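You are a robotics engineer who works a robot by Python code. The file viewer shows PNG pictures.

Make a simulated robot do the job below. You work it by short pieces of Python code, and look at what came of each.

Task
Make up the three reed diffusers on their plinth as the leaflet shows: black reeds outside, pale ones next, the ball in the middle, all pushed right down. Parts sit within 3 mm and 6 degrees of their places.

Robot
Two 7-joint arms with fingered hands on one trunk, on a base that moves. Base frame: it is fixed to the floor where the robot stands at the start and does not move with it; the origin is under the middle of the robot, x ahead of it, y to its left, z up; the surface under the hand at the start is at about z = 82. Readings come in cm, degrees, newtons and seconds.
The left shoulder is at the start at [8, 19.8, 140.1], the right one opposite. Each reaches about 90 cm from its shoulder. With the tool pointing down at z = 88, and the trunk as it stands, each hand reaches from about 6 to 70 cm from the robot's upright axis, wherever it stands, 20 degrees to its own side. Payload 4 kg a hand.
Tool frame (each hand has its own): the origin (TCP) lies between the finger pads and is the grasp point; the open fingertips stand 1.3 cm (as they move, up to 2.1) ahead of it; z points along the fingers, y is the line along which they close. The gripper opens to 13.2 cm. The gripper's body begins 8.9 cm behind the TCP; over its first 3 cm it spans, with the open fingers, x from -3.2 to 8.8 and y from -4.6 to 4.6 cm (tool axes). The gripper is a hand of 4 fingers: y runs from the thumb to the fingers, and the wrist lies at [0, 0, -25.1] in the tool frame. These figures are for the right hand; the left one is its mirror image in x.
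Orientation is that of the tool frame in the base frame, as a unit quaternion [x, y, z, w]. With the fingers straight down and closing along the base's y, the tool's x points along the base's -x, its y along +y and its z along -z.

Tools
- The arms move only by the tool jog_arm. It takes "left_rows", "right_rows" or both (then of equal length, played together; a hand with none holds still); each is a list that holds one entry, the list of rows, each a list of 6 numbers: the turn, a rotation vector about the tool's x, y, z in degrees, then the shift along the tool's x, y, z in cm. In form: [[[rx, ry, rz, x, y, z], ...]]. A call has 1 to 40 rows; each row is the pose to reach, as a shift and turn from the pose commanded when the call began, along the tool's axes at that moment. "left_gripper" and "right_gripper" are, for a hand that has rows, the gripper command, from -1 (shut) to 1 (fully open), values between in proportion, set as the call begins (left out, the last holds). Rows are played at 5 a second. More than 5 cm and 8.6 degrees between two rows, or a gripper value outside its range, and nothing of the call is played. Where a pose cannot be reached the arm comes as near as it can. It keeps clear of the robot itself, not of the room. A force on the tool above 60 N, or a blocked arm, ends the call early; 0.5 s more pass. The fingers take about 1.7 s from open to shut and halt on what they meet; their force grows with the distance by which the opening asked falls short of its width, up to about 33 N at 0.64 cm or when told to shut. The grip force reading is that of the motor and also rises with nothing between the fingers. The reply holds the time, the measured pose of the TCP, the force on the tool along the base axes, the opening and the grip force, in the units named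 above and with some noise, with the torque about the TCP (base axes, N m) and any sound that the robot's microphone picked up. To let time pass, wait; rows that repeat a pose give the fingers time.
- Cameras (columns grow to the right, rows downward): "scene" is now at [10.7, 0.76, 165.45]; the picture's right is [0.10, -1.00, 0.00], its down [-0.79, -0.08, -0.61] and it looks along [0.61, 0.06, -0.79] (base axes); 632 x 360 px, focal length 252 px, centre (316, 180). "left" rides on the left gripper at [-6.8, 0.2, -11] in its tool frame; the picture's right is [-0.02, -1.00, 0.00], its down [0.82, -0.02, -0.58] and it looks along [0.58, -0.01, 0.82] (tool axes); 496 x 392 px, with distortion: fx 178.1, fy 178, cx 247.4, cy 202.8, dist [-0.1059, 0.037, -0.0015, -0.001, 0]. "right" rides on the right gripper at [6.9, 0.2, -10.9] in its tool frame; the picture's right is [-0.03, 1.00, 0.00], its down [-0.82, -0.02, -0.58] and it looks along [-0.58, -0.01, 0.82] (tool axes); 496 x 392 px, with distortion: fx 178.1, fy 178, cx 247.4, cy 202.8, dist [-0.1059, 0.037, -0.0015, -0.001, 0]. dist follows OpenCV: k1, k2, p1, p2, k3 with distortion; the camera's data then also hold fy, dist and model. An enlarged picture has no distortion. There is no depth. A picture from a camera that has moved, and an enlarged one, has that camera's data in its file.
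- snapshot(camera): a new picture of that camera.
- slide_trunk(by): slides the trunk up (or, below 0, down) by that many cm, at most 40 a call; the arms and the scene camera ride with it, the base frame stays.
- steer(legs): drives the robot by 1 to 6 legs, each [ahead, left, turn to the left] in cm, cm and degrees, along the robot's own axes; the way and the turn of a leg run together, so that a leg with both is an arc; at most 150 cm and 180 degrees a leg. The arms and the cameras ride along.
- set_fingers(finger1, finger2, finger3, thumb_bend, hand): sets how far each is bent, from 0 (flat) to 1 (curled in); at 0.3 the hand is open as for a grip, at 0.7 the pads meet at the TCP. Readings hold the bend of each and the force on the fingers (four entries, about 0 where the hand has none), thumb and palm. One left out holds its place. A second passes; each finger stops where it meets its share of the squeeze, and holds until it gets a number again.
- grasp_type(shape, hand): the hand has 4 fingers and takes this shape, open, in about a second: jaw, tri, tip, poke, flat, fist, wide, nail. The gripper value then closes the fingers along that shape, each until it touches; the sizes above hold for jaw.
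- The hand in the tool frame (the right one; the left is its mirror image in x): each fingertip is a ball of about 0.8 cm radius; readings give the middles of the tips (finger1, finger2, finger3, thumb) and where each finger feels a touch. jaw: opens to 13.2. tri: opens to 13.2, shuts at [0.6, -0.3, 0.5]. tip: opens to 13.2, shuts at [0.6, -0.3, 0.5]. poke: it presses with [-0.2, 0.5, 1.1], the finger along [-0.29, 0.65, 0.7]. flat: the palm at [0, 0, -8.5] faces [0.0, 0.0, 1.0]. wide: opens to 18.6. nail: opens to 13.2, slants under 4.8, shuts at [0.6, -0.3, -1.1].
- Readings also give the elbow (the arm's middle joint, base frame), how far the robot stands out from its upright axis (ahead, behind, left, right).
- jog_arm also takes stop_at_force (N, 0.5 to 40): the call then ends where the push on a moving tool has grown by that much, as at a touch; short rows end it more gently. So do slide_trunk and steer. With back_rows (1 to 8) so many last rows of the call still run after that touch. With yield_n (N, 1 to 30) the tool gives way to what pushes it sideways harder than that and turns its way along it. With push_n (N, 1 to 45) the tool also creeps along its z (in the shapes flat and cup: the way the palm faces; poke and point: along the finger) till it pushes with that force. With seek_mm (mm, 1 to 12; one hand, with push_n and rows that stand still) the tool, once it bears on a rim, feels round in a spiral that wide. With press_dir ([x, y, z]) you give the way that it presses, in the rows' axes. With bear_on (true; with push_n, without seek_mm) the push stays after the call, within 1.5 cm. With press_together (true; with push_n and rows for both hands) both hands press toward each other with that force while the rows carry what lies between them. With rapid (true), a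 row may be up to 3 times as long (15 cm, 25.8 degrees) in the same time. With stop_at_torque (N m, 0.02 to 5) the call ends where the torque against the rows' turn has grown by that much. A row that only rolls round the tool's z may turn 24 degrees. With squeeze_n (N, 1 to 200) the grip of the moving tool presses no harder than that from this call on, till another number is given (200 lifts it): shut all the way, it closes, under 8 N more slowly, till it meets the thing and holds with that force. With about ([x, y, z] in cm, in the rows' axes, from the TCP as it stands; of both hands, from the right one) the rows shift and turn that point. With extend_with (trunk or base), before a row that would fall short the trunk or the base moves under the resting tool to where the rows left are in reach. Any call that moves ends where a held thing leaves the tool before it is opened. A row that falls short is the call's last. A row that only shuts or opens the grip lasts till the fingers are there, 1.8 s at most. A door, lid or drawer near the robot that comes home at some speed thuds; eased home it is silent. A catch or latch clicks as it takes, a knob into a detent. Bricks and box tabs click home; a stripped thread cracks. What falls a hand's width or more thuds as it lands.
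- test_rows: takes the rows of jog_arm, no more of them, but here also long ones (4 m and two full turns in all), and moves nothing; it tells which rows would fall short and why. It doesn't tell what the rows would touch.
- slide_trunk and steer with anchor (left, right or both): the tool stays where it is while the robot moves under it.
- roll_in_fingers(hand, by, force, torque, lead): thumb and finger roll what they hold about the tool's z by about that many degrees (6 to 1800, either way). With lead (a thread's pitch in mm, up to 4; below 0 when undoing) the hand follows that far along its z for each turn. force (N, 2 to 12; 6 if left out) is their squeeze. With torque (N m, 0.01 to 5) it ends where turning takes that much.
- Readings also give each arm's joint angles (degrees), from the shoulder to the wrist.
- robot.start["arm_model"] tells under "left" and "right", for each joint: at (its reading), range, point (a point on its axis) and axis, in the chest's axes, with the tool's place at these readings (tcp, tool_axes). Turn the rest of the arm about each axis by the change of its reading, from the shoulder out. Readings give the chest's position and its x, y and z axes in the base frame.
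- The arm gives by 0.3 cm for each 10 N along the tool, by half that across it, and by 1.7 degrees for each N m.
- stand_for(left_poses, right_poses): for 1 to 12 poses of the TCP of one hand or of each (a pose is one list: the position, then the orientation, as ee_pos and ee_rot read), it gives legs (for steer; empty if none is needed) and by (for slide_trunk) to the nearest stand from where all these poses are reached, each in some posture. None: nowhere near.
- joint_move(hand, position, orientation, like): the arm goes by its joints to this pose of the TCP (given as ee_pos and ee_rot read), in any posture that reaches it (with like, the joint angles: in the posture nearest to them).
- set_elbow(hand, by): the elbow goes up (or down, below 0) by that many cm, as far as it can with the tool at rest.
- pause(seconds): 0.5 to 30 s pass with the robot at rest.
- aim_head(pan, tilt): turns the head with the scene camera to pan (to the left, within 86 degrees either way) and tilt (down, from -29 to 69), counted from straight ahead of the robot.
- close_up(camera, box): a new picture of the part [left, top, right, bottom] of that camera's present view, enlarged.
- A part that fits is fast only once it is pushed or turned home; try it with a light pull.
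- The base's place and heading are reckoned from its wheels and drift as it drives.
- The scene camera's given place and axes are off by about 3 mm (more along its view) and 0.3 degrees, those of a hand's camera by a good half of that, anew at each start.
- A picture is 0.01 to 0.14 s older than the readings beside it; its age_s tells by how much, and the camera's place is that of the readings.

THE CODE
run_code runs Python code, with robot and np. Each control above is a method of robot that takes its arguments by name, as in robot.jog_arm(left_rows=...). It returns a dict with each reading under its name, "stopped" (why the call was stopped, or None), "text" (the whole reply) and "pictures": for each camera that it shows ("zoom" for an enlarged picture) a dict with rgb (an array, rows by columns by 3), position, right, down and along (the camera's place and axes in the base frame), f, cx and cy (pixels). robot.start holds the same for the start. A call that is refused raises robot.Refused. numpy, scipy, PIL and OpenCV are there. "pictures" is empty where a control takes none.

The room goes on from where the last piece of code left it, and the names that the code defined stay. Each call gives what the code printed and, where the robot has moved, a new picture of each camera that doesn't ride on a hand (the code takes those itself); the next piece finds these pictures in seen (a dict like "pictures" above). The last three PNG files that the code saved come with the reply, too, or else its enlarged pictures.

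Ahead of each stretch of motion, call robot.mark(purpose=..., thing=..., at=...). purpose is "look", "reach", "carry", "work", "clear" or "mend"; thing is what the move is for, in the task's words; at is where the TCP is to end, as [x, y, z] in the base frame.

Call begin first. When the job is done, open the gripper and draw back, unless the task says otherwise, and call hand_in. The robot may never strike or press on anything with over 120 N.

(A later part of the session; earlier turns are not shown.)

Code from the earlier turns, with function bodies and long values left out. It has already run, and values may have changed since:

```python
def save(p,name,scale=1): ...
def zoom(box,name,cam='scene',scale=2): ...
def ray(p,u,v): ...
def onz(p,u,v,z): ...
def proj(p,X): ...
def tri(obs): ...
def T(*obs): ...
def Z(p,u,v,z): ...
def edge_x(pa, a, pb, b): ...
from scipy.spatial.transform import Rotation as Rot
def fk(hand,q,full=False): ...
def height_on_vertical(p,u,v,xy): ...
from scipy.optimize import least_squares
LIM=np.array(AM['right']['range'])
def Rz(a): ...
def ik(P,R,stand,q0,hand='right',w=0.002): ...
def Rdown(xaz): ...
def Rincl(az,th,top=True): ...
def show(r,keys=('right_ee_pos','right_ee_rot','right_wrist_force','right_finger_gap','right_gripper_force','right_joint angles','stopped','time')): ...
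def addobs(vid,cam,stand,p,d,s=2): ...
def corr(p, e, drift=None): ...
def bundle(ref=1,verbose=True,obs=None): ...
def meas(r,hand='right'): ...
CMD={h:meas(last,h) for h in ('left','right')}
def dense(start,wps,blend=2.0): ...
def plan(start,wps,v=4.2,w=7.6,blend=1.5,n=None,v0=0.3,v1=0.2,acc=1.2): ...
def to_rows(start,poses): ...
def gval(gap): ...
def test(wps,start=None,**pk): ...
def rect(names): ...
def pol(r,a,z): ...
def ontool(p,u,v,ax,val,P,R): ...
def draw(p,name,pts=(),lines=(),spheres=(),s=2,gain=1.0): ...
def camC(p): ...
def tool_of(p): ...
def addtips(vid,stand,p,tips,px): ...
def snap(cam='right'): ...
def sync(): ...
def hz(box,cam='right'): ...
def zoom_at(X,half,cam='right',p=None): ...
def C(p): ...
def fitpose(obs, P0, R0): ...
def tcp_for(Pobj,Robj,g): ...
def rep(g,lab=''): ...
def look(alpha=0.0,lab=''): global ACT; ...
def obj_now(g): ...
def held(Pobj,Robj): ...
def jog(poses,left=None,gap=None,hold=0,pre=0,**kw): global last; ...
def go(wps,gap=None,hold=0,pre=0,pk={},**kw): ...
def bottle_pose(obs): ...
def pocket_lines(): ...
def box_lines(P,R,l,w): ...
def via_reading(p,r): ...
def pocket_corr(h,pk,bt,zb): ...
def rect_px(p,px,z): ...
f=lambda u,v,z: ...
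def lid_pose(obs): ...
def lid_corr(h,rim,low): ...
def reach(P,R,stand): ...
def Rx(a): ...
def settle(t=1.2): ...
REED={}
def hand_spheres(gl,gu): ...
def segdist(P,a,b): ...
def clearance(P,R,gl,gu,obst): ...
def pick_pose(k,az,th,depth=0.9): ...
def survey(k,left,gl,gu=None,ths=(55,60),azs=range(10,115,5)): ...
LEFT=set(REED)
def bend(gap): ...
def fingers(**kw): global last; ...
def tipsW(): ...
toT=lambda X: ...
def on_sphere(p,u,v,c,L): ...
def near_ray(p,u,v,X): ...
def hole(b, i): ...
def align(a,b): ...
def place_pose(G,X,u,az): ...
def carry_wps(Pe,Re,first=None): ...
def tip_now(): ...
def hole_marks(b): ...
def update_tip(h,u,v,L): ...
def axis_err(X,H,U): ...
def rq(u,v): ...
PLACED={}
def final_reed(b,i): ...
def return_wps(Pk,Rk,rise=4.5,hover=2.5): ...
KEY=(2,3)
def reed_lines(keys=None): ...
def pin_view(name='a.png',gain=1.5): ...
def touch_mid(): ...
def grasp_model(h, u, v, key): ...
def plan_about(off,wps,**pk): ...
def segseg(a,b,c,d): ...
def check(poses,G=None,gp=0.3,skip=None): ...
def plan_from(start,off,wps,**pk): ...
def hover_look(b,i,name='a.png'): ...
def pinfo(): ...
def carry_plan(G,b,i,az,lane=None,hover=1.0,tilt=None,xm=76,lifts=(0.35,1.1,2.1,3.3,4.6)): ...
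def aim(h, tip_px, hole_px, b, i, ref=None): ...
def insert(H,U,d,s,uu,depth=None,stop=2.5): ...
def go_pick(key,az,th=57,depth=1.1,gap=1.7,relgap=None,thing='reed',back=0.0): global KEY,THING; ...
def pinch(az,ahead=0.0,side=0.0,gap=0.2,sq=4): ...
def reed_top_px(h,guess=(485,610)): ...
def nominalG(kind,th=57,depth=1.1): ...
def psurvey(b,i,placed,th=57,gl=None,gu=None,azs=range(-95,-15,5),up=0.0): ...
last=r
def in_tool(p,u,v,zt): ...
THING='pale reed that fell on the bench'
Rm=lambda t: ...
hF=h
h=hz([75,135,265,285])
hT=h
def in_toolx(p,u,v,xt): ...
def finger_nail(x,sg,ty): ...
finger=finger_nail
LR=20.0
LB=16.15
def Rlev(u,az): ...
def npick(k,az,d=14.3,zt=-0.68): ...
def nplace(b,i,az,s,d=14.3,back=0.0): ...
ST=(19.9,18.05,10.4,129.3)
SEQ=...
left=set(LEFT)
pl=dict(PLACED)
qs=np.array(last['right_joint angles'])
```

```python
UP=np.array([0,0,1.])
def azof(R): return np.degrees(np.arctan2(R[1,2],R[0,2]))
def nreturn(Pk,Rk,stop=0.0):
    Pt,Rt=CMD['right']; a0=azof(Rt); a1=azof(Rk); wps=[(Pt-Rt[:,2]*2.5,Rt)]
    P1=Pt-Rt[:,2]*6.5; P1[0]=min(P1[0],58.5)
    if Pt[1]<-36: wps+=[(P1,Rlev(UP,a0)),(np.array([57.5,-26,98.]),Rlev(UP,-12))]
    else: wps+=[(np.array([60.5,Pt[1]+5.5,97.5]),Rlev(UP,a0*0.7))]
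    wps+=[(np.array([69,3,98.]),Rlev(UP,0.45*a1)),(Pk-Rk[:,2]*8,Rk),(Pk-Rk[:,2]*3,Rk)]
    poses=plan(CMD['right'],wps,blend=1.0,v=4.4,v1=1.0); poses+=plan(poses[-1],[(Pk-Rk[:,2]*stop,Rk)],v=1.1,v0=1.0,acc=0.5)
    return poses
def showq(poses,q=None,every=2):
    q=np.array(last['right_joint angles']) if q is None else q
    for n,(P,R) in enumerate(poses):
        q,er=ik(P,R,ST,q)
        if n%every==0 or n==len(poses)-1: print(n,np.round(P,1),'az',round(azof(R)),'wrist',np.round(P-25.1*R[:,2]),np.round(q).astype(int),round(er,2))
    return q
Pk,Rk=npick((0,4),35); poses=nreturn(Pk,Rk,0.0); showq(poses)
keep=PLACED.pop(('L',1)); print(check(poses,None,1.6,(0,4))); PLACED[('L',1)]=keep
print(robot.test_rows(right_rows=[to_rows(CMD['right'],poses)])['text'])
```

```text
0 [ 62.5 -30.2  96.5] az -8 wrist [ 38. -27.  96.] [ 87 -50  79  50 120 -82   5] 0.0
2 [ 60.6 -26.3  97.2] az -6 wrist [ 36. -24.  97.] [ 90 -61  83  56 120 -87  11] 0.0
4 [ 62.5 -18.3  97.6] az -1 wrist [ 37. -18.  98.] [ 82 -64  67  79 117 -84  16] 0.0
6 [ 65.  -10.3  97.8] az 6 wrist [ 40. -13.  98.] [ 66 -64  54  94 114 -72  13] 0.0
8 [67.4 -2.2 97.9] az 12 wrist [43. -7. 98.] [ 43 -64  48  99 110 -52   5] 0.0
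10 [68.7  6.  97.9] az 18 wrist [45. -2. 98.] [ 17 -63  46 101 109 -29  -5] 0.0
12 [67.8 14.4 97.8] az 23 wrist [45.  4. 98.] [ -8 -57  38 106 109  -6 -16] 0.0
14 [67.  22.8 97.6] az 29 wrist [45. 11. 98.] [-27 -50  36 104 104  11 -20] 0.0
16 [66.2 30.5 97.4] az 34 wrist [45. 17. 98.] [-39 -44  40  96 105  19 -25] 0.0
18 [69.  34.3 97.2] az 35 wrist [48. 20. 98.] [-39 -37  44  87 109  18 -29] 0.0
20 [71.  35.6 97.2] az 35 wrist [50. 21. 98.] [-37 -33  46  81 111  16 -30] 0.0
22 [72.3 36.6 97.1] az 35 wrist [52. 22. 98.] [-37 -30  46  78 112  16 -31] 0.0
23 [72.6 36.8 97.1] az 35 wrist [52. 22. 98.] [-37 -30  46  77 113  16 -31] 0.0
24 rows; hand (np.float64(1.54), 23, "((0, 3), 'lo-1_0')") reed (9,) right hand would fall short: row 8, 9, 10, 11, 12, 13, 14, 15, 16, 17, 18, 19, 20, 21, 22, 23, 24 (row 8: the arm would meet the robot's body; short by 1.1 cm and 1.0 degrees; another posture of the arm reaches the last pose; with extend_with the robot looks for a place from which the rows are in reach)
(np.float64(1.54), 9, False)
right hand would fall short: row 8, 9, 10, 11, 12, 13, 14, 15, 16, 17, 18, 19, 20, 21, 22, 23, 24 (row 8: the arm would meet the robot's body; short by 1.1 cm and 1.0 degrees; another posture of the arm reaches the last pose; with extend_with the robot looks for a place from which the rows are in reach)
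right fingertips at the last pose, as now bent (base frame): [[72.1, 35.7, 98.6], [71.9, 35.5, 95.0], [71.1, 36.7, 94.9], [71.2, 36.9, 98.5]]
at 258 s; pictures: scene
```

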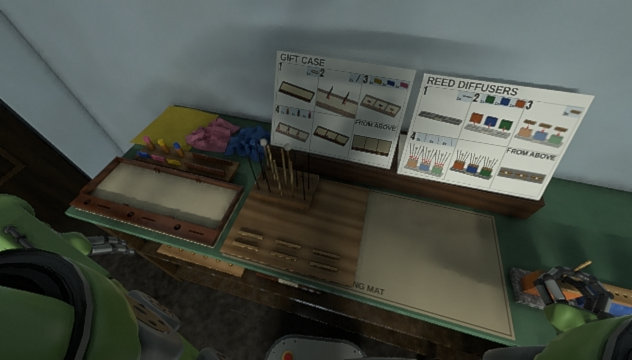

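```python
am=robot.start['arm_model']['right']; print(am)
def tr(poses): return robot.test_rows(right_rows=[to_rows(CMD['right'],poses)])['text'].split('\n')[0]
Pt,Rt=CMD['right']
for xm,zm,am_ in ((76,98,15),(80,98,15),(80,98,35),(76,108,15),(80,108,25),(80,108,40)):
    wps=[(Pt-Rt[:,2]*2.5,Rt),(np.array([62,-24.,97.5+(zm-98)*0.3]),Rlev(UP,am_*0.1)),(np.array([xm-3,-12,zm]),Rlev(UP,am_*0.6)),(np.array([xm,5,zm]),Rlev(UP,am_)),(Pk-Rk[:,2]*6,Rk),(Pk,Rk)]
    ps=plan(CMD['right'],wps,blend=1.0,v=4.4); print(xm,zm,am_,len(ps),tr(ps))
```

```text
{'at': [-12.4, 1.52, 47.42, 64.69, 61.91, -150.13, -15.69], 'range': [[-107.0, 107.0], [-66.0, 124.0], [-26.0, 95.0], [2.0, 147.0], [-164.0, 164.0], [-164.0, 164.0], [-172.0, 172.0]], 'point': [[7.78, -19.79, 10.02], [7.8, -19.79, 0.02], [8.26, -19.69, -16.77], [22.95, -16.46, -25.06], [33.09, -14.23, -24.43], [51.65, -10.15, -16.09], [51.66, -10.15, -23.09]], 'axis': [[0.0014, 0.0003, -1.0], [0.2147, -0.9767, 0.0], [0.2147, -0.9767, 0.0], [0.2147, -0.9767, 0.0], [0.8942, 0.1966, 0.4021], [0.8348, -0.234, -0.4983], [0.0023, 0.0001, -1.0]], 'slides': [False, False, False, False, False, False, False], 'tcp': [51.7, -10.15, -41.23], 'tool_axes': [[-1.0, -0.0001, -0.0023], [-0.0001, 1.0, 0.0001], [0.0023, 0.0001, -1.0]]}
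76 98 15 22 right hand would fall short: row 12, 13, 14, 15, 16, 17, 18, 19, 20, 21, 22 (row 12: the arm would meet the robot's body; short by 4.0 cm and 2.0 degrees; another posture of the arm reaches the last pose; with extend_with the robot looks for a place from which the rows are in reach)
80 98 15 23 every row is in reach
80 98 35 23 every row is in reach
76 108 15 23 every row is in reach
80 108 25 24 every row is in reach
80 108 40 24 every row is in reach
at 258 s; pictures: scene
```

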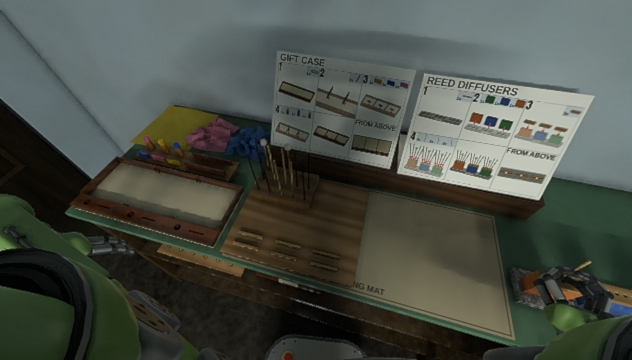

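```python
def nreturn(Pk,Rk,stop=0.0,xm=78.5,zm=101):
    Pt,Rt=CMD['right']; a0=azof(Rt); a1=azof(Rk); wps=[(Pt-Rt[:,2]*2.0,Rt)]
    P1=Pt-Rt[:,2]*6.5; P1[0]=min(P1[0],58.5)
    if Pt[1]<-36: wps+=[(P1,Rlev(UP,a0)),(np.array([58.5,-25,98.]),Rlev(UP,-5))]
    else: wps+=[(np.array([61,Pt[1]+6.5,98.]),Rlev(UP,a0*0.4))]
    wps+=[(np.array([xm-4.5,-11,zm]),Rlev(UP,15)),(np.array([xm,6,zm]),Rlev(UP,max(28,0.75*a1))),(Pk-Rk[:,2]*7,Rk),(Pk-Rk[:,2]*2.5,Rk)]
    poses=plan(CMD['right'],wps,blend=1.0,v=4.4,v1=1.0); poses+=plan(poses[-1],[(Pk-Rk[:,2]*stop,Rk)],v=1.1,v0=1.0,acc=0.5)
    return poses
NOFFK=np.zeros(3)
def ngo(key,az,thing,d=14.3,cur=None,gap=1.6,**kw):
    global KEY,THING,PK,DG
    Pk,Rk=npick(key,az,d); poses=nreturn(Pk-NOFFK,Rk,**kw)
    c0=check(poses[3:] if False else poses,None,gap,key)
    if not (c0[0]>0.05 and c0[2]): print('NOT RUN'); return None
    KEY=key; THING=thing; PK=(Pk,Rk); DG=d
    robot.mark(purpose='reach',thing=thing,at=Pk.tolist())
    r=jog(poses,gap=gap,pre=2,hold=1); return naround()
def naround():
    settle(); look(0,'around'); Pk,Rk=PK
    Pm=0.5*(ACT[0]+meas(last)[0]); print('target in tool',Rk.T@(Pk-Pm),'act-cmd',Pm-CMD['right'][0],last['right_fingertips'])
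    o=REED[KEY]; h=hz([130,70,370,260]); draw(C(h),'a.png',gain=1.6,lines=[[o['base'],o['top']]],spheres=[(t,0.8) for t in tipsW()])
    hb=zoom_at(o['base'],30); draw(C(hb),'b.png',gain=1.8,pts=[o['base']],s=1)
    hs=zoom_at(o['top']-[0,0,3],36,'scene'); draw(C(hs),'c.png',gain=1.6,pts=[o['top']],spheres=[(t,0.8) for t in tipsW()])
    return h,hb,hs
res=ngo((0,4),35,'black reed')
```

```text
25 rows; hand (np.float64(0.58), 0, "(('L', 1), 'up-1_0')") reed (9,) every row is in reach
t 262.0 rows 28 pos [ 70.28 -14.75  99.68] F [-0.3, -0.1, 0.3] gap 1.52 fing [0.0, 0.0, 0.0, 0.0, 0.1, 0.0] q [64, -64, 83, 63, 114, -74, 13] chest 129.28 STOP stopped in row 10 (right hand): the arm was blocked (arm near the robot's body); the comma
['stops so far: 1']
actual [ 70.25 -14.83  99.66] minus cmd [0. 0. 0.] [0. 0. 0.]
target in tool [ -1.09 -40.92  31.53] act-cmd [0.01 0.04 0.01] [[1.74, 1.63, -1.2], [-1.76, 1.47, -1.01], [-1.87, -1.62, -1.11], [1.82, -1.61, -1.09]]
at 262 s; pictures: scene, a.png, b.png, c.png
```

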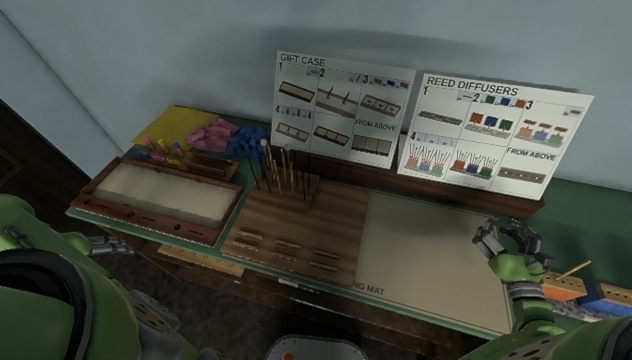

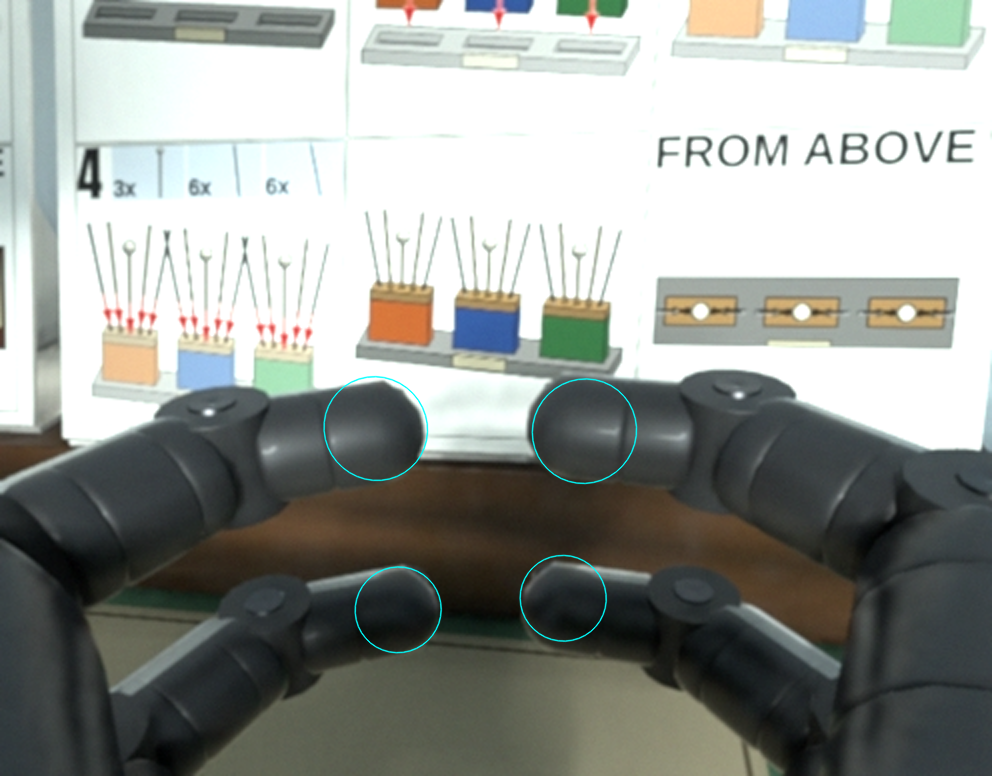

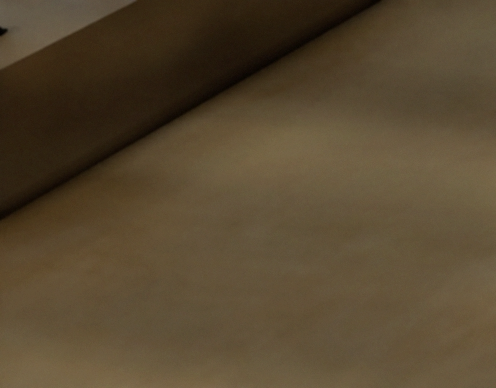

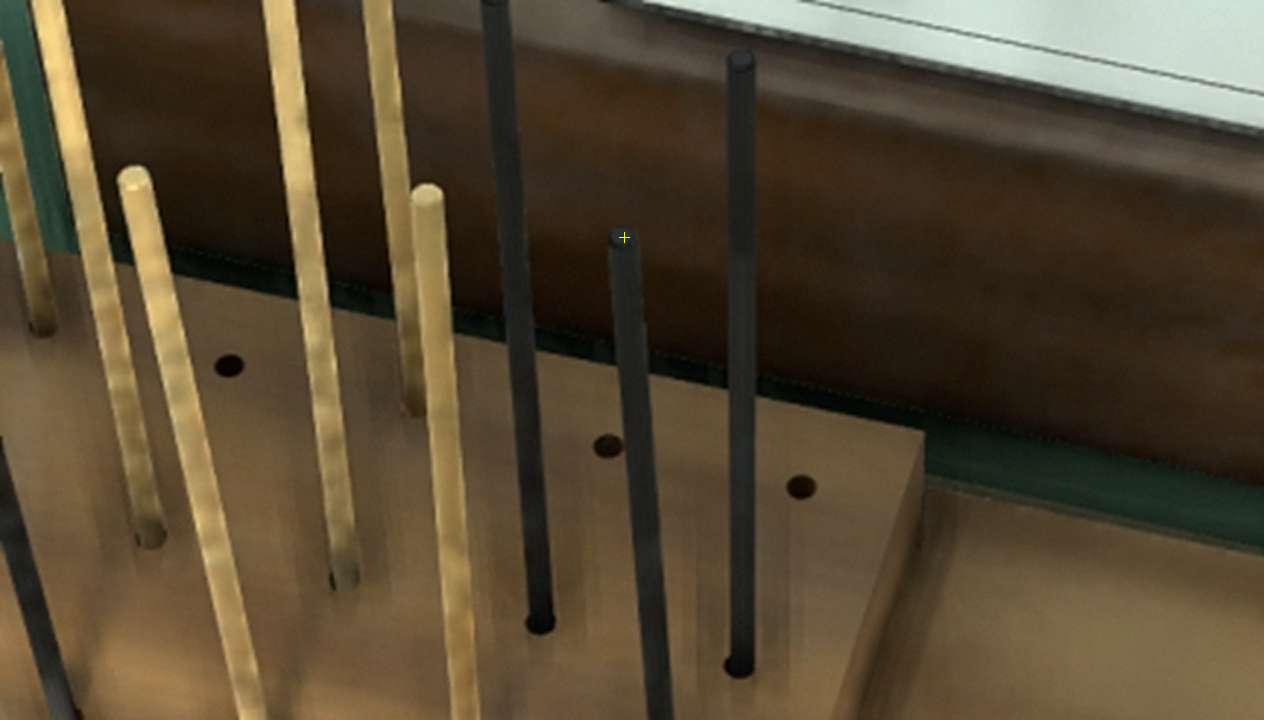

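```python
print(last['text'])
q=np.array(last['right_joint angles']); P,R,pts,axs=fk('right',q,True); print(np.round(pts,1))
s=snap('scene'); draw(C(s),'a.png',gain=1.5)
```

```text
time: 262.0
left_ee_pos: [34.19, 77.43, 92.45]
left_ee_rot: [-0.573, 0.82, 0.0, 0.001]
left_wrist_force: [0.0, 0.7, -0.9]
left_ft_torque: [0.02, 0.02, 0.02]
left_finger_gap: 13.17
left_gripper_force: 0.0
left_shape: jaw
left_bend: [0.3, 0.3, 0.3, 0.3]
left_finger forces: [0.0, 0.0, 0.1, 0.0, 0.0, 0.0]
left_fingertips: [[-1.83, 7.33, 0.53], [1.85, 7.36, 0.56], [1.78, -7.35, 0.51], [-1.82, -7.41, 0.54]]
left_joint angles: [64.9, -24.9, 91.4, 43.4, 55.4, -141.8, 139.9]
left_elbow: [26.52, 48.33, 110.56]
right_ee_pos: [70.28, -14.75, 99.68]
right_ee_rot: [0.706, 0.056, 0.704, -0.057]
right_wrist_force: [-0.3, -0.1, 0.3]
right_ft_torque: [0.02, 0.02, 0.01]
right_finger_gap: 1.52
right_gripper_force: 0.1
right_shape: nail
right_bend: [0.71, 0.71, 0.71, 0.55]
right_finger forces: [0.0, 0.0, 0.0, 0.0, 0.1, 0.0]
right_fingertips: [[1.74, 1.63, -1.2], [-1.76, 1.47, -1.01], [-1.87, -1.62, -1.11], [1.82, -1.61, -1.09]]
right_joint angles: [63.5, -63.8, 83.2, 63.3, 114.1, -73.8, 12.7]
right_elbow: [27.65, 4.98, 107.24]
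right joints allow a turn about the tool's z of: [160.0, -200.0]
trunk travel left (down, up): [-70.2, 13.8]
robot x, y, heading: [19.98, 18.12, 10.5]
stands out: [43.7, 27.5, 64.6, 48.1]
chest position: [19.68, 18.26, 129.28]
chest axes: [[0.9836, 0.1802, -0.0003], [-0.1802, 0.9836, -0.001], [0.0002, 0.001, 1.0]]
head pan, tilt: [5.5, 52.2]
stops so far: 1
stopped in row 10 (right hand): the arm was blocked (arm near the robot's body); the commanded pose is now the measured one
[[  7.8 -19.8  10. ]
 [  7.8 -19.8   0. ]
 [  1.1  -6.3  -7.4]
 [  5.1 -14.3 -22. ]
 [  9.2 -22.6 -26.8]
 [ 18.4 -41.  -29.5]
 [ 25.4 -41.1 -29.5]]
at 262 s; pictures: a.png
```

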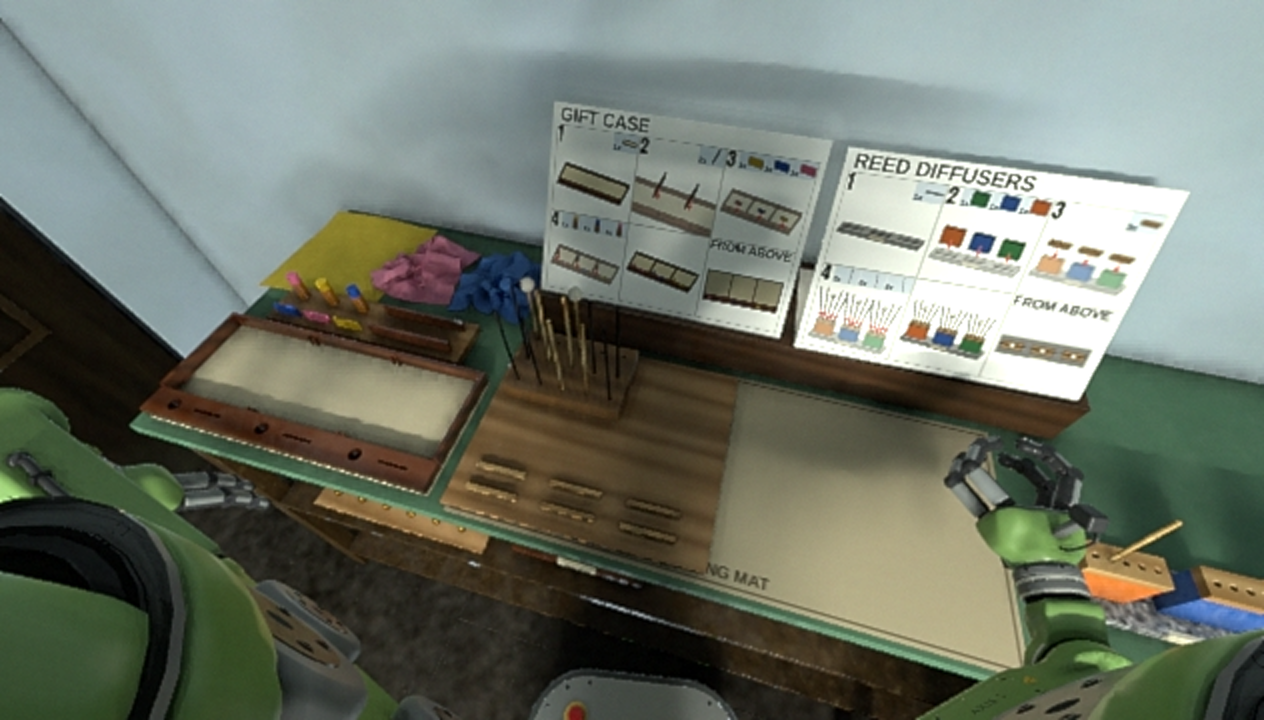

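```python
def ikq3(P,R,q3,q0):
    bx,by,h,cz=ST; Pc=Rz(-h)@(np.array(P)-np.array([bx,by,cz])); Rc=Rz(-h)@R
    def f(q):
        p,r=fk('right',q); return np.r_[p-Pc,20*Rot.from_matrix(r@Rc.T).as_rotvec(),0.2*(q[2]-q3)]
    s=least_squares(f,np.clip(q0,LIM[:,0]+2.1,LIM[:,1]-2.1),bounds=(LIM[:,0]+2,LIM[:,1]-2)); return s.x,np.linalg.norm(s.fun[:6])
qn=np.array(last['right_joint angles'])
for q3 in (70,50,30,10,-10):
    q,er=ikq3(*CMD['right'],q3,qn); pts=fk('right',q,True)[2]; print(q3,np.round(q).astype(int),round(er,2),np.round(pts[2],1),np.round(pts[3],1))
def showq(poses,q=None,every=2):
    q=np.array(last['right_joint angles']) if q is None else q
    for n,(P,R) in enumerate(poses):
        q,er=ik(P,R,ST,q); pts=fk('right',q,True)[2]
        if n%every==0 or n==len(poses)-1: print(n,np.round(P).astype(int),'az',round(azof(R)),np.round(q).astype(int),round(er,2),'j3',np.round(pts[2]).astype(int),'j4',np.round(pts[3]).astype(int))
    return q
Pk,Rk=PK
wps=[(np.array([76,-8,100.5]),Rlev(UP,17)),(np.array([78.5,6,101]),Rlev(UP,28)),(Pk-Rk[:,2]*7,Rk),(Pk,Rk)]
ps=plan(CMD['right'],wps,blend=1.0); ql,_=ikq3(*CMD['right'],15,qn); qk=showq(ps,ql)
for b,i,az in (('L',2,-15),('R',1,-45)):
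    Pe,Re=nplace(b,i,az,1.0); Pf,_=nplace(b,i,az,-8.4)
    wps=[(Pk+[0,0,5],Rk),(np.array([72,26,106]),Rk),(np.array([78,3,108]),Rlev(UP,22)),(Pe+[7,6,1.5],Rlev(UP,az*0.8)),(Pe,Re),(Pf,Re)]
    print(b,i); showq(plan((Pk,Rk),wps),qk,3)
```

```text
70 [ 63 -57  70  74 111 -73  18] 0.0 [ 1.5 -7.2 -9.2] [  4.8 -13.8 -24.7]
50 [ 63 -45  50  90 108 -73  26] 0.0 [  2.4  -9.1 -11.8] [  4.7 -13.5 -28.2]
30 [ 63 -34  30 103 105 -74  31] 0.0 [  3.6 -11.4 -13.9] [  4.7 -13.5 -30.9]
10 [ 63 -23  10 116 104 -74  35] 0.0 [  4.9 -13.9 -15.4] [  4.7 -13.6 -32.6]
-10 [ 63 -13 -10 126 103 -74  37] 0.0 [  6.2 -16.5 -16.4] [  4.8 -13.7 -33.3]
0 [ 71 -14 100] az 10 [ 62 -26  15 113 104 -73  34] 0.0 j3 [  4 -13 -15] j4 [  5 -14 -32]
2 [ 74 -10 100] az 15 [ 52 -24  16 111  99 -67  34] 0.0 j3 [  4 -14 -15] j4 [  4 -15 -32]
4 [ 77  -3 101] az 21 [ 38 -23  16 111  94 -59  34] 0.0 j3 [  3 -16 -15] j4 [  4 -17 -33]
6 [ 78   6 101] az 28 [ 24 -23  17 111  87 -50  35] 0.0 j3 [  2 -17 -15] j4 [  3 -18 -33]
8 [ 75  13 100] az 30 [  8 -29  16 114  77 -35  34] 0.0 j3 [  0 -19 -15] j4 [  0 -19 -32]
10 [72 21 99] az 32 [-11 -36  24 110  52 -17  47] 0.0 j3 [ -2 -22 -14] j4 [ -2 -22 -31]
12 [69 28 98] az 34 [-30 -63  76  70  50  10  35] 0.0 j3 [ -5 -27  -8] j4 [  1 -24 -23]
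14 [69 34 97] az 35 [-39 -57  85  53  58  18  24] 0.0 j3 [ -3 -29  -9] j4 [  5 -22 -22]
16 [72 36 97] az 35 [-37 -47  83  46  59  16  24] 0.0 j3 [ -2 -27 -11] j4 [  8 -20 -23]
17 [73 37 97] az 35 [-37 -46  82  45  59  16  24] 0.0 j3 [ -2 -27 -12] j4 [  9 -19 -23]
L 2
0 [73 37 98] az 35 [-37 -47  85  44  60  15  23] 0.0 j3 [ -2 -27 -11] j4 [  9 -19 -22]
3 [ 72  32 104] az 35 [-29 -64  93  60 105   6 -18] 0.01 j3 [ -5 -27  -7] j4 [  5 -22 -20]
6 [ 74  20 107] az 32 [-17 -64  73  89 162  10 -78] 2.45 j3 [ -7 -24  -7] j4 [ -1 -22 -23]
9 [ 77   8 108] az 25 [ -3 -64  71  91 162   6 -75] 5.07 j3 [ -7 -21  -7] j4 [ -2 -20 -24]
12 [ 76  -4 108] az 12 [ 11 -64  65  98 162   7 -75] 5.71 j3 [ -7 -17  -7] j4 [ -3 -18 -24]
15 [ 72 -15 108] az -5 [ 27 -64  60 104 162  10 -77] 5.3 j3 [ -6 -13  -7] j4 [ -3 -14 -24]
18 [ 65 -25 107] az -14 [ 74 -64  68  93 102 -58  14] 0.0 j3 [ 4 -5 -7] j4 [  5 -10 -24]
21 [ 63 -27 100] az -15 [ 80 -53  59  82 113 -65   1] 0.0 j3 [  6  -7 -10] j4 [  6 -12 -27]
23 [ 63 -28  98] az -15 [ 81 -50  56  79 115 -65  -1] 0.0 j3 [  6  -7 -11] j4 [  7 -12 -27]
R 1
0 [73 37 98] az 35 [-37 -47  85  44  60  15  23] 0.0 j3 [ -2 -27 -11] j4 [  9 -19 -22]
3 [ 72  32 104] az 35 [-29 -64  93  60 105   6 -18] 0.01 j3 [ -5 -27  -7] j4 [  5 -22 -20]
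6 [ 74  20 107] az 31 [-17 -64  73  89 162  10 -78] 2.47 j3 [ -7 -24  -7] j4 [ -1 -22 -23]
9 [ 77   8 108] az 25 [ -3 -64  71  91 162   6 -75] 5.1 j3 [ -7 -21  -7] j4 [ -2 -20 -24]
12 [ 77  -4 108] az 14 [ 12 -64  70  91 162   3 -73] 6.49 j3 [ -7 -17  -7] j4 [ -2 -18 -24]
15 [ 75 -16 108] az 1 [ 27 -64  74  86 162   0 -71] 7.04 j3 [ -6 -13  -7] j4 [  0 -16 -23]
18 [ 73 -28 108] az -12 [ 63 -57  90  64  94 -47  24] 0.0 j3 [ 1 -7 -9] j4 [  7 -18 -21]
21 [ 72 -40 108] az -26 [ 69 -41  88  51  88 -39  25] 0.0 j3 [  4  -9 -13] j4 [  9 -23 -21]
24 [ 68 -52 108] az -39 [ 75 -24  79  42  86 -30  20] 0.0 j3 [  6 -13 -15] j4 [ 10 -29 -22]
27 [ 63 -56 102] az -45 [ 80 -12  55  49 105 -29  -3] 0.0 j3 [  7 -16 -16] j4 [ 10 -30 -26]
30 [ 63 -57  98] az -45 [ 80  -6  43  49 115 -30 -14] 0.0 j3 [  8 -18 -17] j4 [ 10 -31 -28]
at 262 s; pictures: none, as the robot has not moved
```

```python
def carry_wps(Pk,Rk,b,i,az,d=14.3):
    Pe,Re=nplace(b,i,az,1.0,d); a1=azof(Rk); zc=Pe[2]+1.5
    wps=[(Pk+Rk[:,0]*4.5,Rk),(Pk+Rk[:,0]*6.5-Rk[:,2]*4,Rk),(np.array([69,8,zc]),Rlev(UP,0.55*a1))]
    if Pe[1]<-36: wps+=[(np.array([58,-28,zc]),Rlev(UP,0.5*az)),(Pe-Re[:,2]*5+[0,0,1.5],Re)]
    else: wps+=[(Pe-Re[:,2]*3.5+[0,3,1.5],Re)]
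    return wps+[(Pe,Re)]
def ret_wps(Pt,Rt,Pk,Rk):
    a0=azof(Rt); a1=azof(Rk); wps=[(Pt-Rt[:,2]*2.0,Rt)]
    P1=Pt-Rt[:,2]*6.5; P1[0]=min(P1[0],58.5)
    if Pt[1]<-36: wps+=[(P1,Rlev(UP,a0)),(np.array([58,-25,98.5]),Rlev(UP,0.3*a0))]
    else: wps+=[(np.array([60,Pt[1]+6.5,98.5]),Rlev(UP,a0*0.4))]
    return wps+[(np.array([67,6,99.]),Rlev(UP,0.6*a1)),(Pk-Rk[:,2]*7,Rk),(Pk,Rk)]
def simstand(st,seq,verbose=False):
    q=np.array(last['right_joint angles']); cur=CMD['right']
    for t in np.linspace(0.1,1,10): q,_=ik(*cur,tuple(np.array(ST)*(1-t)+np.array(st)*t),q)
    first=True
    for k,paz,b,i,az in seq:
        d=12.3 if i==0 else 14.3; Pk,Rk=npick(k,paz,d)
        w1=[(np.array([70,6,99.]),Rlev(UP,0.6*paz)),(Pk-Rk[:,2]*7,Rk),(Pk,Rk)] if first else ret_wps(*cur,Pk,Rk); first=False
        ps=plan(cur,w1); n1=len(ps); ps+=plan((Pk,Rk),carry_wps(Pk,Rk,b,i,az,d)); cur=nplace(b,i,az,-8.4,d); ps+=plan(ps[-1],[cur])
        Q=[];E=[];J=[];D=[]
        for P,R in ps:
            q,er=ik(P,R,st,q); Q.append(q); E.append(er); pts=fk('right',q,True)[2]; J.append([np.linalg.norm(pts[2,:2]),np.linalg.norm(pts[3,:2])]); D.append(reach(P,R,st))
        Q=np.array(Q); J=np.array(J)
        print(k,b,i,'qmin',np.round(Q.min(0)).astype(int).tolist(),'qmax',np.round(Q.max(0)).astype(int).tolist(),'step',int(np.abs(np.diff(Q,axis=0)).max()),'err',round(max(E),1),'j3/j4',np.round(J.min(0)).astype(int),'reach',int(min(D)),int(max(D)))
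SEQ=[((0,4),50,'L',2,-18),((0,3),45,'R',1,-45),((1,4),52,'R',2,-40),((1,3),58,'M',-2,-35),((0,2),52,'M',-1,-28),((1,2),56,'M',1,-20),((0,1),55,'M',2,-20),((0,0),57,'L',-2,-14),((1,1),42,'L',-1,-7),((2,2),52,'M',0,0)]
for st in ((8.9,23,10.4,119.3),(4,23,10.4,119.3),(4,23,10.4,129.3)):
    print(st); simstand(st,[SEQ[j] for j in (0,1,2,7,8,9)])
```

```text
(8.9, 23, 10.4, 119.3)
(0, 4) L 2 qmin [-9, -64, 65, 38, 73, -64, 16] qmax [63, -30, 93, 94, 101, -37, 49] step 10 err 0.0 j3/j4 [ 7 16] reach 26 43
(0, 3) R 1 qmin [-17, -64, 31, 37, 54, -63, 16] qmax [71, 18, 92, 93, 96, -18, 54] step 8 err 0.0 j3/j4 [ 7 16] reach 26 55
(1, 4) R 2 qmin [-6, -51, 22, 51, 64, -69, 3] qmax [73, 18, 76, 98, 97, -18, 60] step 11 err 0.0 j3/j4 [ 9 17] reach 27 55
(0, 0) L -2 qmin [-25, -42, 24, 55, 57, -78, 5] qmax [79, 16, 71, 97, 99, -25, 70] step 16 err 0.0 j3/j4 [10 18] reach 29 54
(1, 1) L -1 qmin [-25, -51, 57, 40, 28, -76, 41] qmax [79, -1, 82, 96, 100, -15, 78] step 9 err 0.0 j3/j4 [10 17] reach 28 51
(2, 2) M 0 qmin [-13, -50, 39, 28, 70, -90, 24] qmax [85, 23, 80, 87, 114, -34, 53] step 10 err 0.0 j3/j4 [ 9 19] reach 30 58
(4, 23, 10.4, 119.3)
(0, 4) L 2 qmin [-7, -57, 65, 30, 65, -58, 15] qmax [57, -15, 93, 81, 99, -34, 49] step 9 err 0.0 j3/j4 [ 9 19] reach 29 47
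(0, 3) R 1 qmin [-14, -57, 17, 32, 47, -56, 16] qmax [66, 29, 93, 79, 91, -13, 56] step 10 err 0.0 j3/j4 [ 9 20] reach 29 58
(1, 4) R 2 qmin [-4, -40, 8, 48, 55, -64, -3] qmax [67, 29, 73, 91, 95, -13, 65] step 15 err 0.0 j3/j4 [11 20] reach 30 57
(0, 0) L -2 qmin [-22, -32, 11, 52, 62, -72, 1] qmax [72, 26, 66, 93, 95, -19, 72] step 19 err 0.0 j3/j4 [13 21] reach 33 57
(1, 1) L -1 qmin [-22, -35, 40, 43, 35, -70, 42] qmax [72, 14, 72, 92, 94, -18, 73] step 8 err 0.0 j3/j4 [13 21] reach 32 55
(2, 2) M 0 qmin [-11, -35, 27, 29, 71, -84, 19] qmax [80, 31, 72, 83, 112, -36, 56] step 10 err 0.0 j3/j4 [13 23] reach 33 60
(4, 23, 10.4, 129.3)
(0, 4) L 2 qmin [-7, -61, 57, 29, 94, -58, -18] qmax [57, -8, 93, 67, 114, -29, 22] step 9 err 0.0 j3/j4 [ 9 18] reach 35 53
(0, 3) R 1 qmin [-14, -62, -7, 34, 84, -54, -55] qmax [66, 43, 93, 65, 151, -11, 22] step 18 err 0.0 j3/j4 [ 8 19] reach 34 62
(1, 4) R 2 qmin [-4, -55, -5, 31, 85, -61, -54] qmax [67, 39, 85, 69, 149, -15, 28] step 26 err 0.0 j3/j4 [ 9 19] reach 35 62
(0, 0) L -2 qmin [-22, -49, 1, 31, 91, -66, -50] qmax [72, 34, 87, 66, 146, -22, 40] step 19 err 0.0 j3/j4 [ 9 20] reach 37 62
(1, 1) L -1 qmin [-22, -54, 22, 20, 87, -63, -15] qmax [72, 22, 93, 61, 112, -12, 32] step 18 err 0.0 j3/j4 [10 20] reach 36 59
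(2, 2) M 0 qmin [-11, -51, -12, 11, 101, -82, -22] qmax [80, 59, 93, 51, 129, -38, 25] step 16 err 0.1 j3/j4 [ 9 22] reach 38 64
at 262 s; pictures: none, as the robot has not moved
```

```python
l=snap('left'); draw(l,'a.png',gain=1.8,lines=[[[-24,-5,0],[-24,53,0],[34,53,0]]],pts=[[5,22,0],[20,18,0],[-15,45,0]]); print(l['position'],l['along'],l['right'],l['down'])
draw(robot.start['pictures']['left'],'b.png',gain=1.5,s=1)
```

```text
[ 36.28  83.87 103.13] [-0.18 -0.55 -0.82] [ 0.95 -0.32  0.  ] [-0.26 -0.77  0.58]
at 262 s; pictures: a.png, b.png
```

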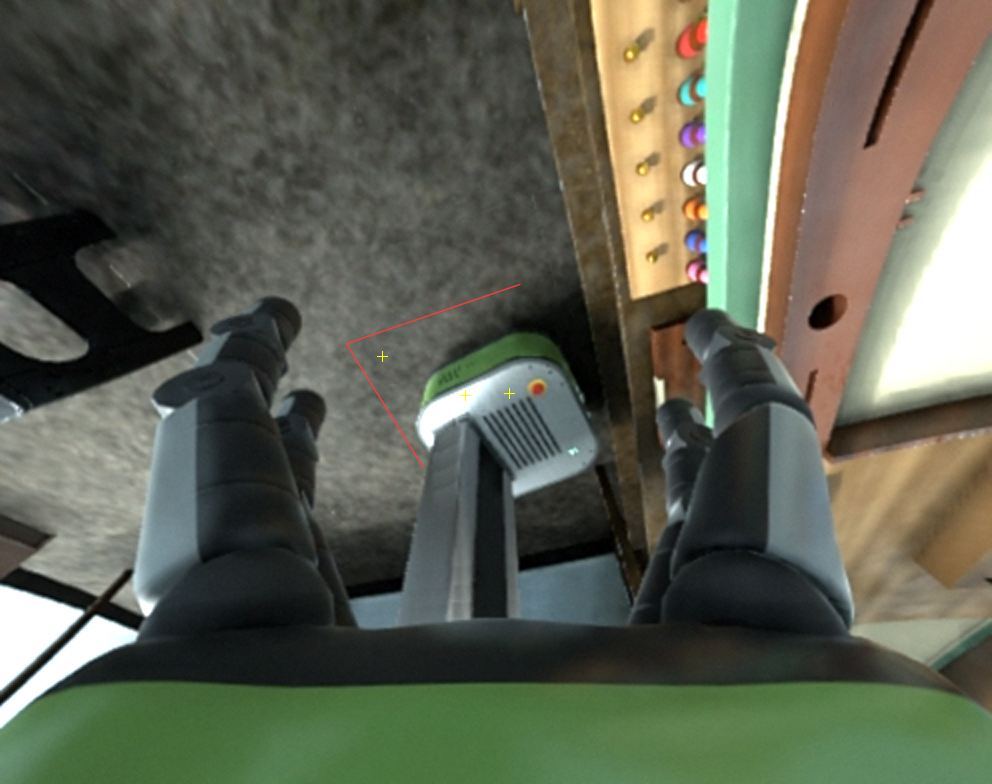

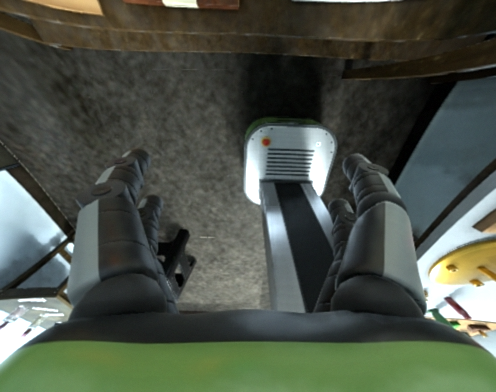

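```python
print([np.round(onz(l,u/2,v/2,3)) for u,v in ((200,335),(100,215),(0,240))])
dx,dy=5-19.98,22-18.12; hd_=np.radians(10.5); leg=[float(dx*np.cos(hd_)+dy*np.sin(hd_)),float(-dx*np.sin(hd_)+dy*np.cos(hd_)),0.0]; print(leg)
near=min(np.linalg.norm(onz(l,u/2,v/2,3)[:2]-[5,22]) for u,v in ((200,335),(100,215)))
print('nearest',near)
sOld=zoom_at(np.array([76,44,95.]),60,'scene'); draw(C(sOld),'c.png',gain=1.4,pts=[REED[k]['top'] for k in LEFT])
if near>60:
    robot.mark(purpose='reach',thing='black reed',at=PK[0].tolist())
    r=robot.steer(legs=[leg],anchor='right'); last=r; print(r['stopped'],r['robot x, y, heading'],r['right_ee_pos'],r['right_joint angles'],r['time'])
    r=robot.slide_trunk(by=-9.5,anchor='right'); last=r; print(r['stopped'],r['chest position'],r['right_ee_pos'],r['right_joint angles'],r['left_ee_pos'],r['time'])
    print([l_ for l_ in r['text'].split('\n') if not l_.startswith(('left_','right_'))])
```

```text
[array([-66.,  73.,   3.]), array([-64., 108.,   3.]), array([-94., 110.,   3.])]
[-14.022084676398508, 6.544917213220512, 0.0]
nearest 87.13683261655837
None [5.07, 22.16, 10.3] [70.15, -15.28, 99.41] [48.6, -27.1, 73.1, 40.0, 108.1, -55.5, 9.7] 265.8
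None [4.82, 21.8, 123.29] [70.12, -15.03, 99.68] [48.5, -31.3, 80.8, 45.6, 99.8, -55.5, 21.9] [19.36, 81.09, 84.55] 269.8
['time: 269.8', 'right hand out of reach, approached as far as the arm can: row 1', 'trunk travel left (down, up): [-64.2, 19.8]', 'robot x, y, heading: [5.08, 22.16, 10.3]', 'stands out: [57.7, 27.5, 64.5, 54.8]', 'chest position: [4.82, 21.8, 123.29]', 'chest axes: [[0.9839, 0.1787, -0.0011], [-0.1787, 0.9839, -0.0002], [0.001, 0.0004, 1.0]]', 'head pan, tilt: [5.5, 52.2]', 'stops so far: 1']
at 270 s; pictures: scene, c.png
```

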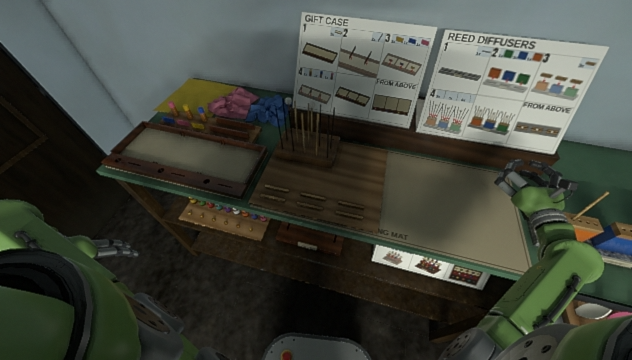

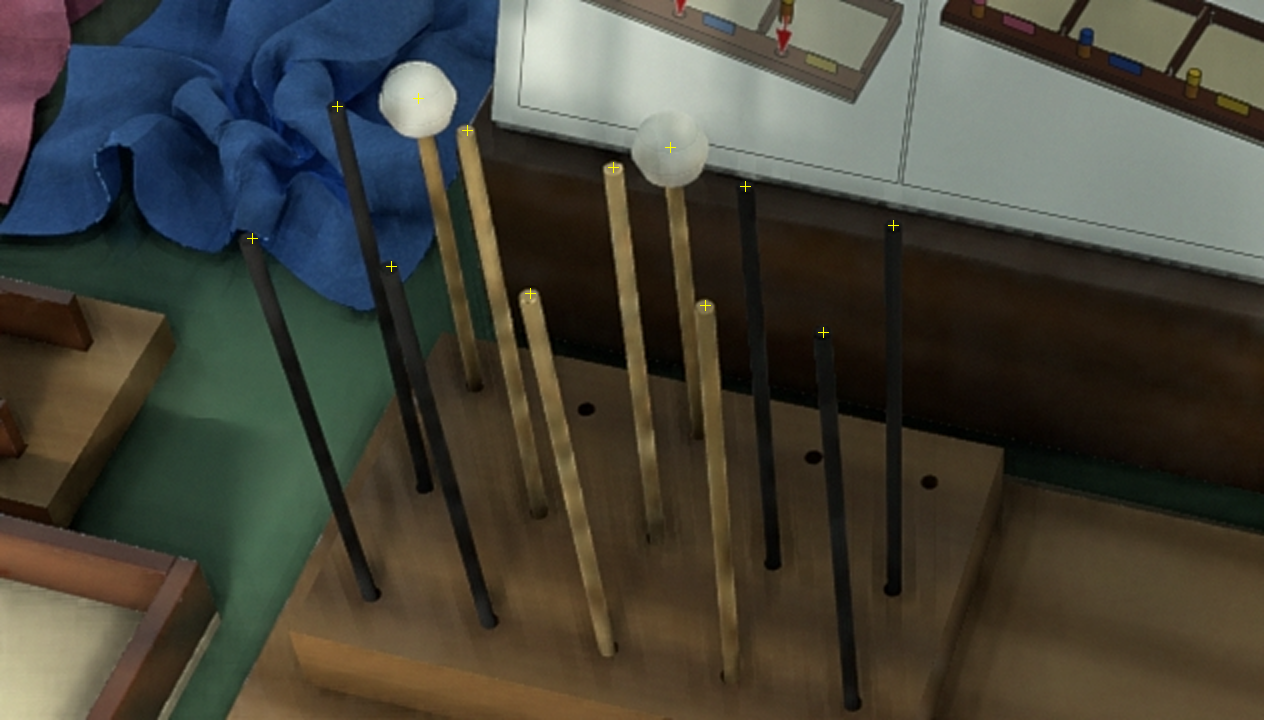

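```python
settle(); sync(); ST=(4.9,21.95,10.3,123.3); STAND=ST
sN=zoom_at(np.array([76,44,95.]),52,'scene'); draw(C(sN),'a.png',gain=1.5,pts=[REED[k]['top'] for k in LEFT]+[REED[k]['base'] for k in LEFT])
sL=hz([532,185,632,242],'scene'); draw(C(sL),'b.png',gain=1.4,pts=[hole(b,i)[0] for b in 'LM' for i in range(-2,3)])
s3=hz([365,225,505,305],'scene'); draw(C(s3),'c.png',gain=1.2,s=1)
```

```text
at 270 s; pictures: a.png, b.png, c.png
```

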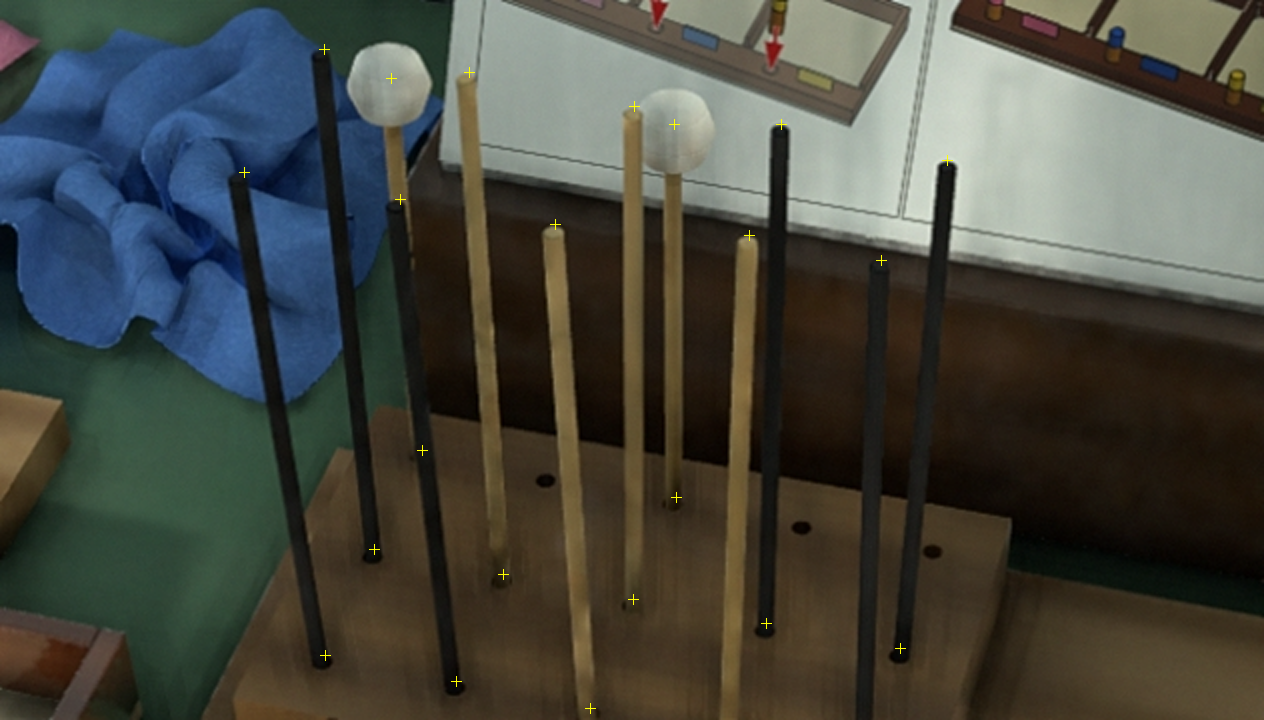

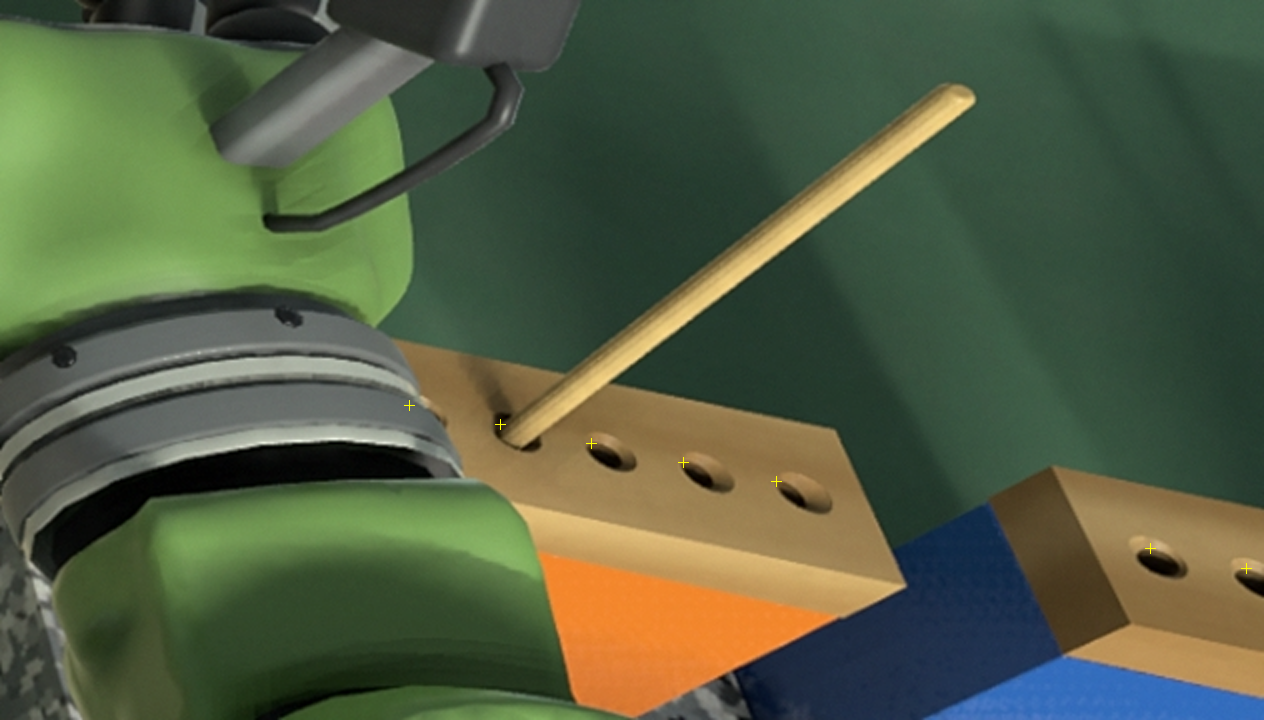

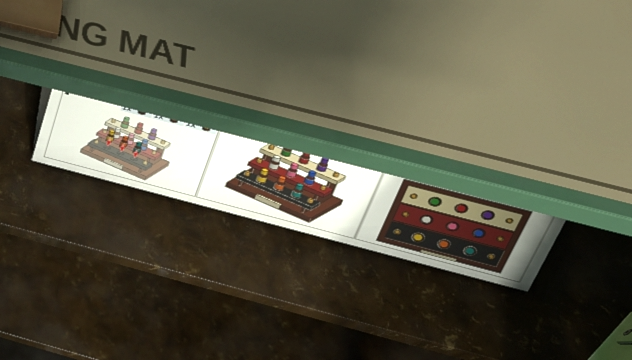

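```python
tp={(0,0):(238,180),(1,0):(321,57),(1,1):(466,79),(0,2):(553,233),(1,2):(632,114),(0,3):(747,243),(1,3):(780,131),(0,4):(879,267),(1,4):(947,167),(2,0):(389,84),(2,2):(672,131)}
bp={(0,0):(321,661),(1,0):(372,556),(0,1):(454,687),(1,1):(500,580),(1,2):(632,605),(2,2):(673,503),(1,3):(765,630),(1,4):(899,656)}
dt=np.array([Z(C(sN),*tp[k],REED[k]['top'][2])-REED[k]['top'] for k in tp]); db=np.array([Z(C(sN),*bp[k],86.1)-REED[k]['base'] for k in bp])
print(dt.mean(0),dt.std(0),db.mean(0),db.std(0))
for (u,v),(b,i) in (((610,451),('L',0)),((707,472),('L',-1)),((804,493),('L',-2)),((1157,557),('M',2))): print(b,i,Z(C(sL),u,v,91.85),hole(b,i)[0])
print(Z(C(sL),958,96,103.35), PLACED[('L',1)]['top'])
print([np.round(snap('scene')['position'],2) for _ in range(3)],sN['position'],sL['position'])
simstand(ST,[SEQ[j] for j in (0,1,2,7,8,9)])
```

```text
[-0.29 -0.02  0.  ] [0.03 0.02 0.  ] [-0.26  0.    0.  ] [0.02 0.03 0.  ]
L 0 [ 62.56 -32.57  91.85] [ 62.65 -32.27  91.85]
L -1 [ 62.55 -34.3   91.85] [ 62.67 -33.92  91.85]
L -2 [ 62.55 -36.01  91.85] [ 62.69 -35.57  91.85]
M 2 [ 62.85 -42.24  91.85] [ 63.02 -42.2   91.85]
[ 62.46 -29.44 103.35] [ 62.62 -29.41 103.39]
[array([ 14.98,  24.42, 148.61]), array([ 14.98,  24.42, 148.61]), array([ 14.98,  24.42, 148.61])] [ 14.98  24.42 148.61] [ 14.98  24.42 148.61]
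(0, 4) L 2 qmin [-9, -63, 62, 33, 75, -57, 3] qmax [56, -14, 93, 80, 101, -32, 39] step 9 err 0.0 j3/j4 [ 9 17] reach 30 49
(0, 3) R 1 qmin [-16, -64, 7, 34, 59, -53, -3] qmax [66, 30, 93, 78, 97, -12, 44] step 12 err 0.0 j3/j4 [ 8 18] reach 30 58
(1, 4) R 2 qmin [-6, -47, 4, 49, 64, -61, -20] qmax [67, 28, 74, 90, 112, -12, 54] step 19 err 0.0 j3/j4 [10 18] reach 31 58
(0, 0) L -2 qmin [-23, -40, 7, 47, 68, -68, -16] qmax [73, 25, 70, 89, 109, -20, 62] step 20 err 0.0 j3/j4 [11 19] reach 33 57
(1, 1) L -1 qmin [-23, -51, 38, 29, 47, -66, 29] qmax [73, 15, 88, 86, 101, -11, 54] step 13 err 0.0 j3/j4 [10 19] reach 32 56
(2, 2) M 0 qmin [-13, -52, 28, 18, 82, -83, 2] qmax [80, 29, 89, 69, 116, -34, 39] step 11 err 0.0 j3/j4 [ 9 21] reach 34 60
at 270 s; pictures: none, as the robot has not moved
```

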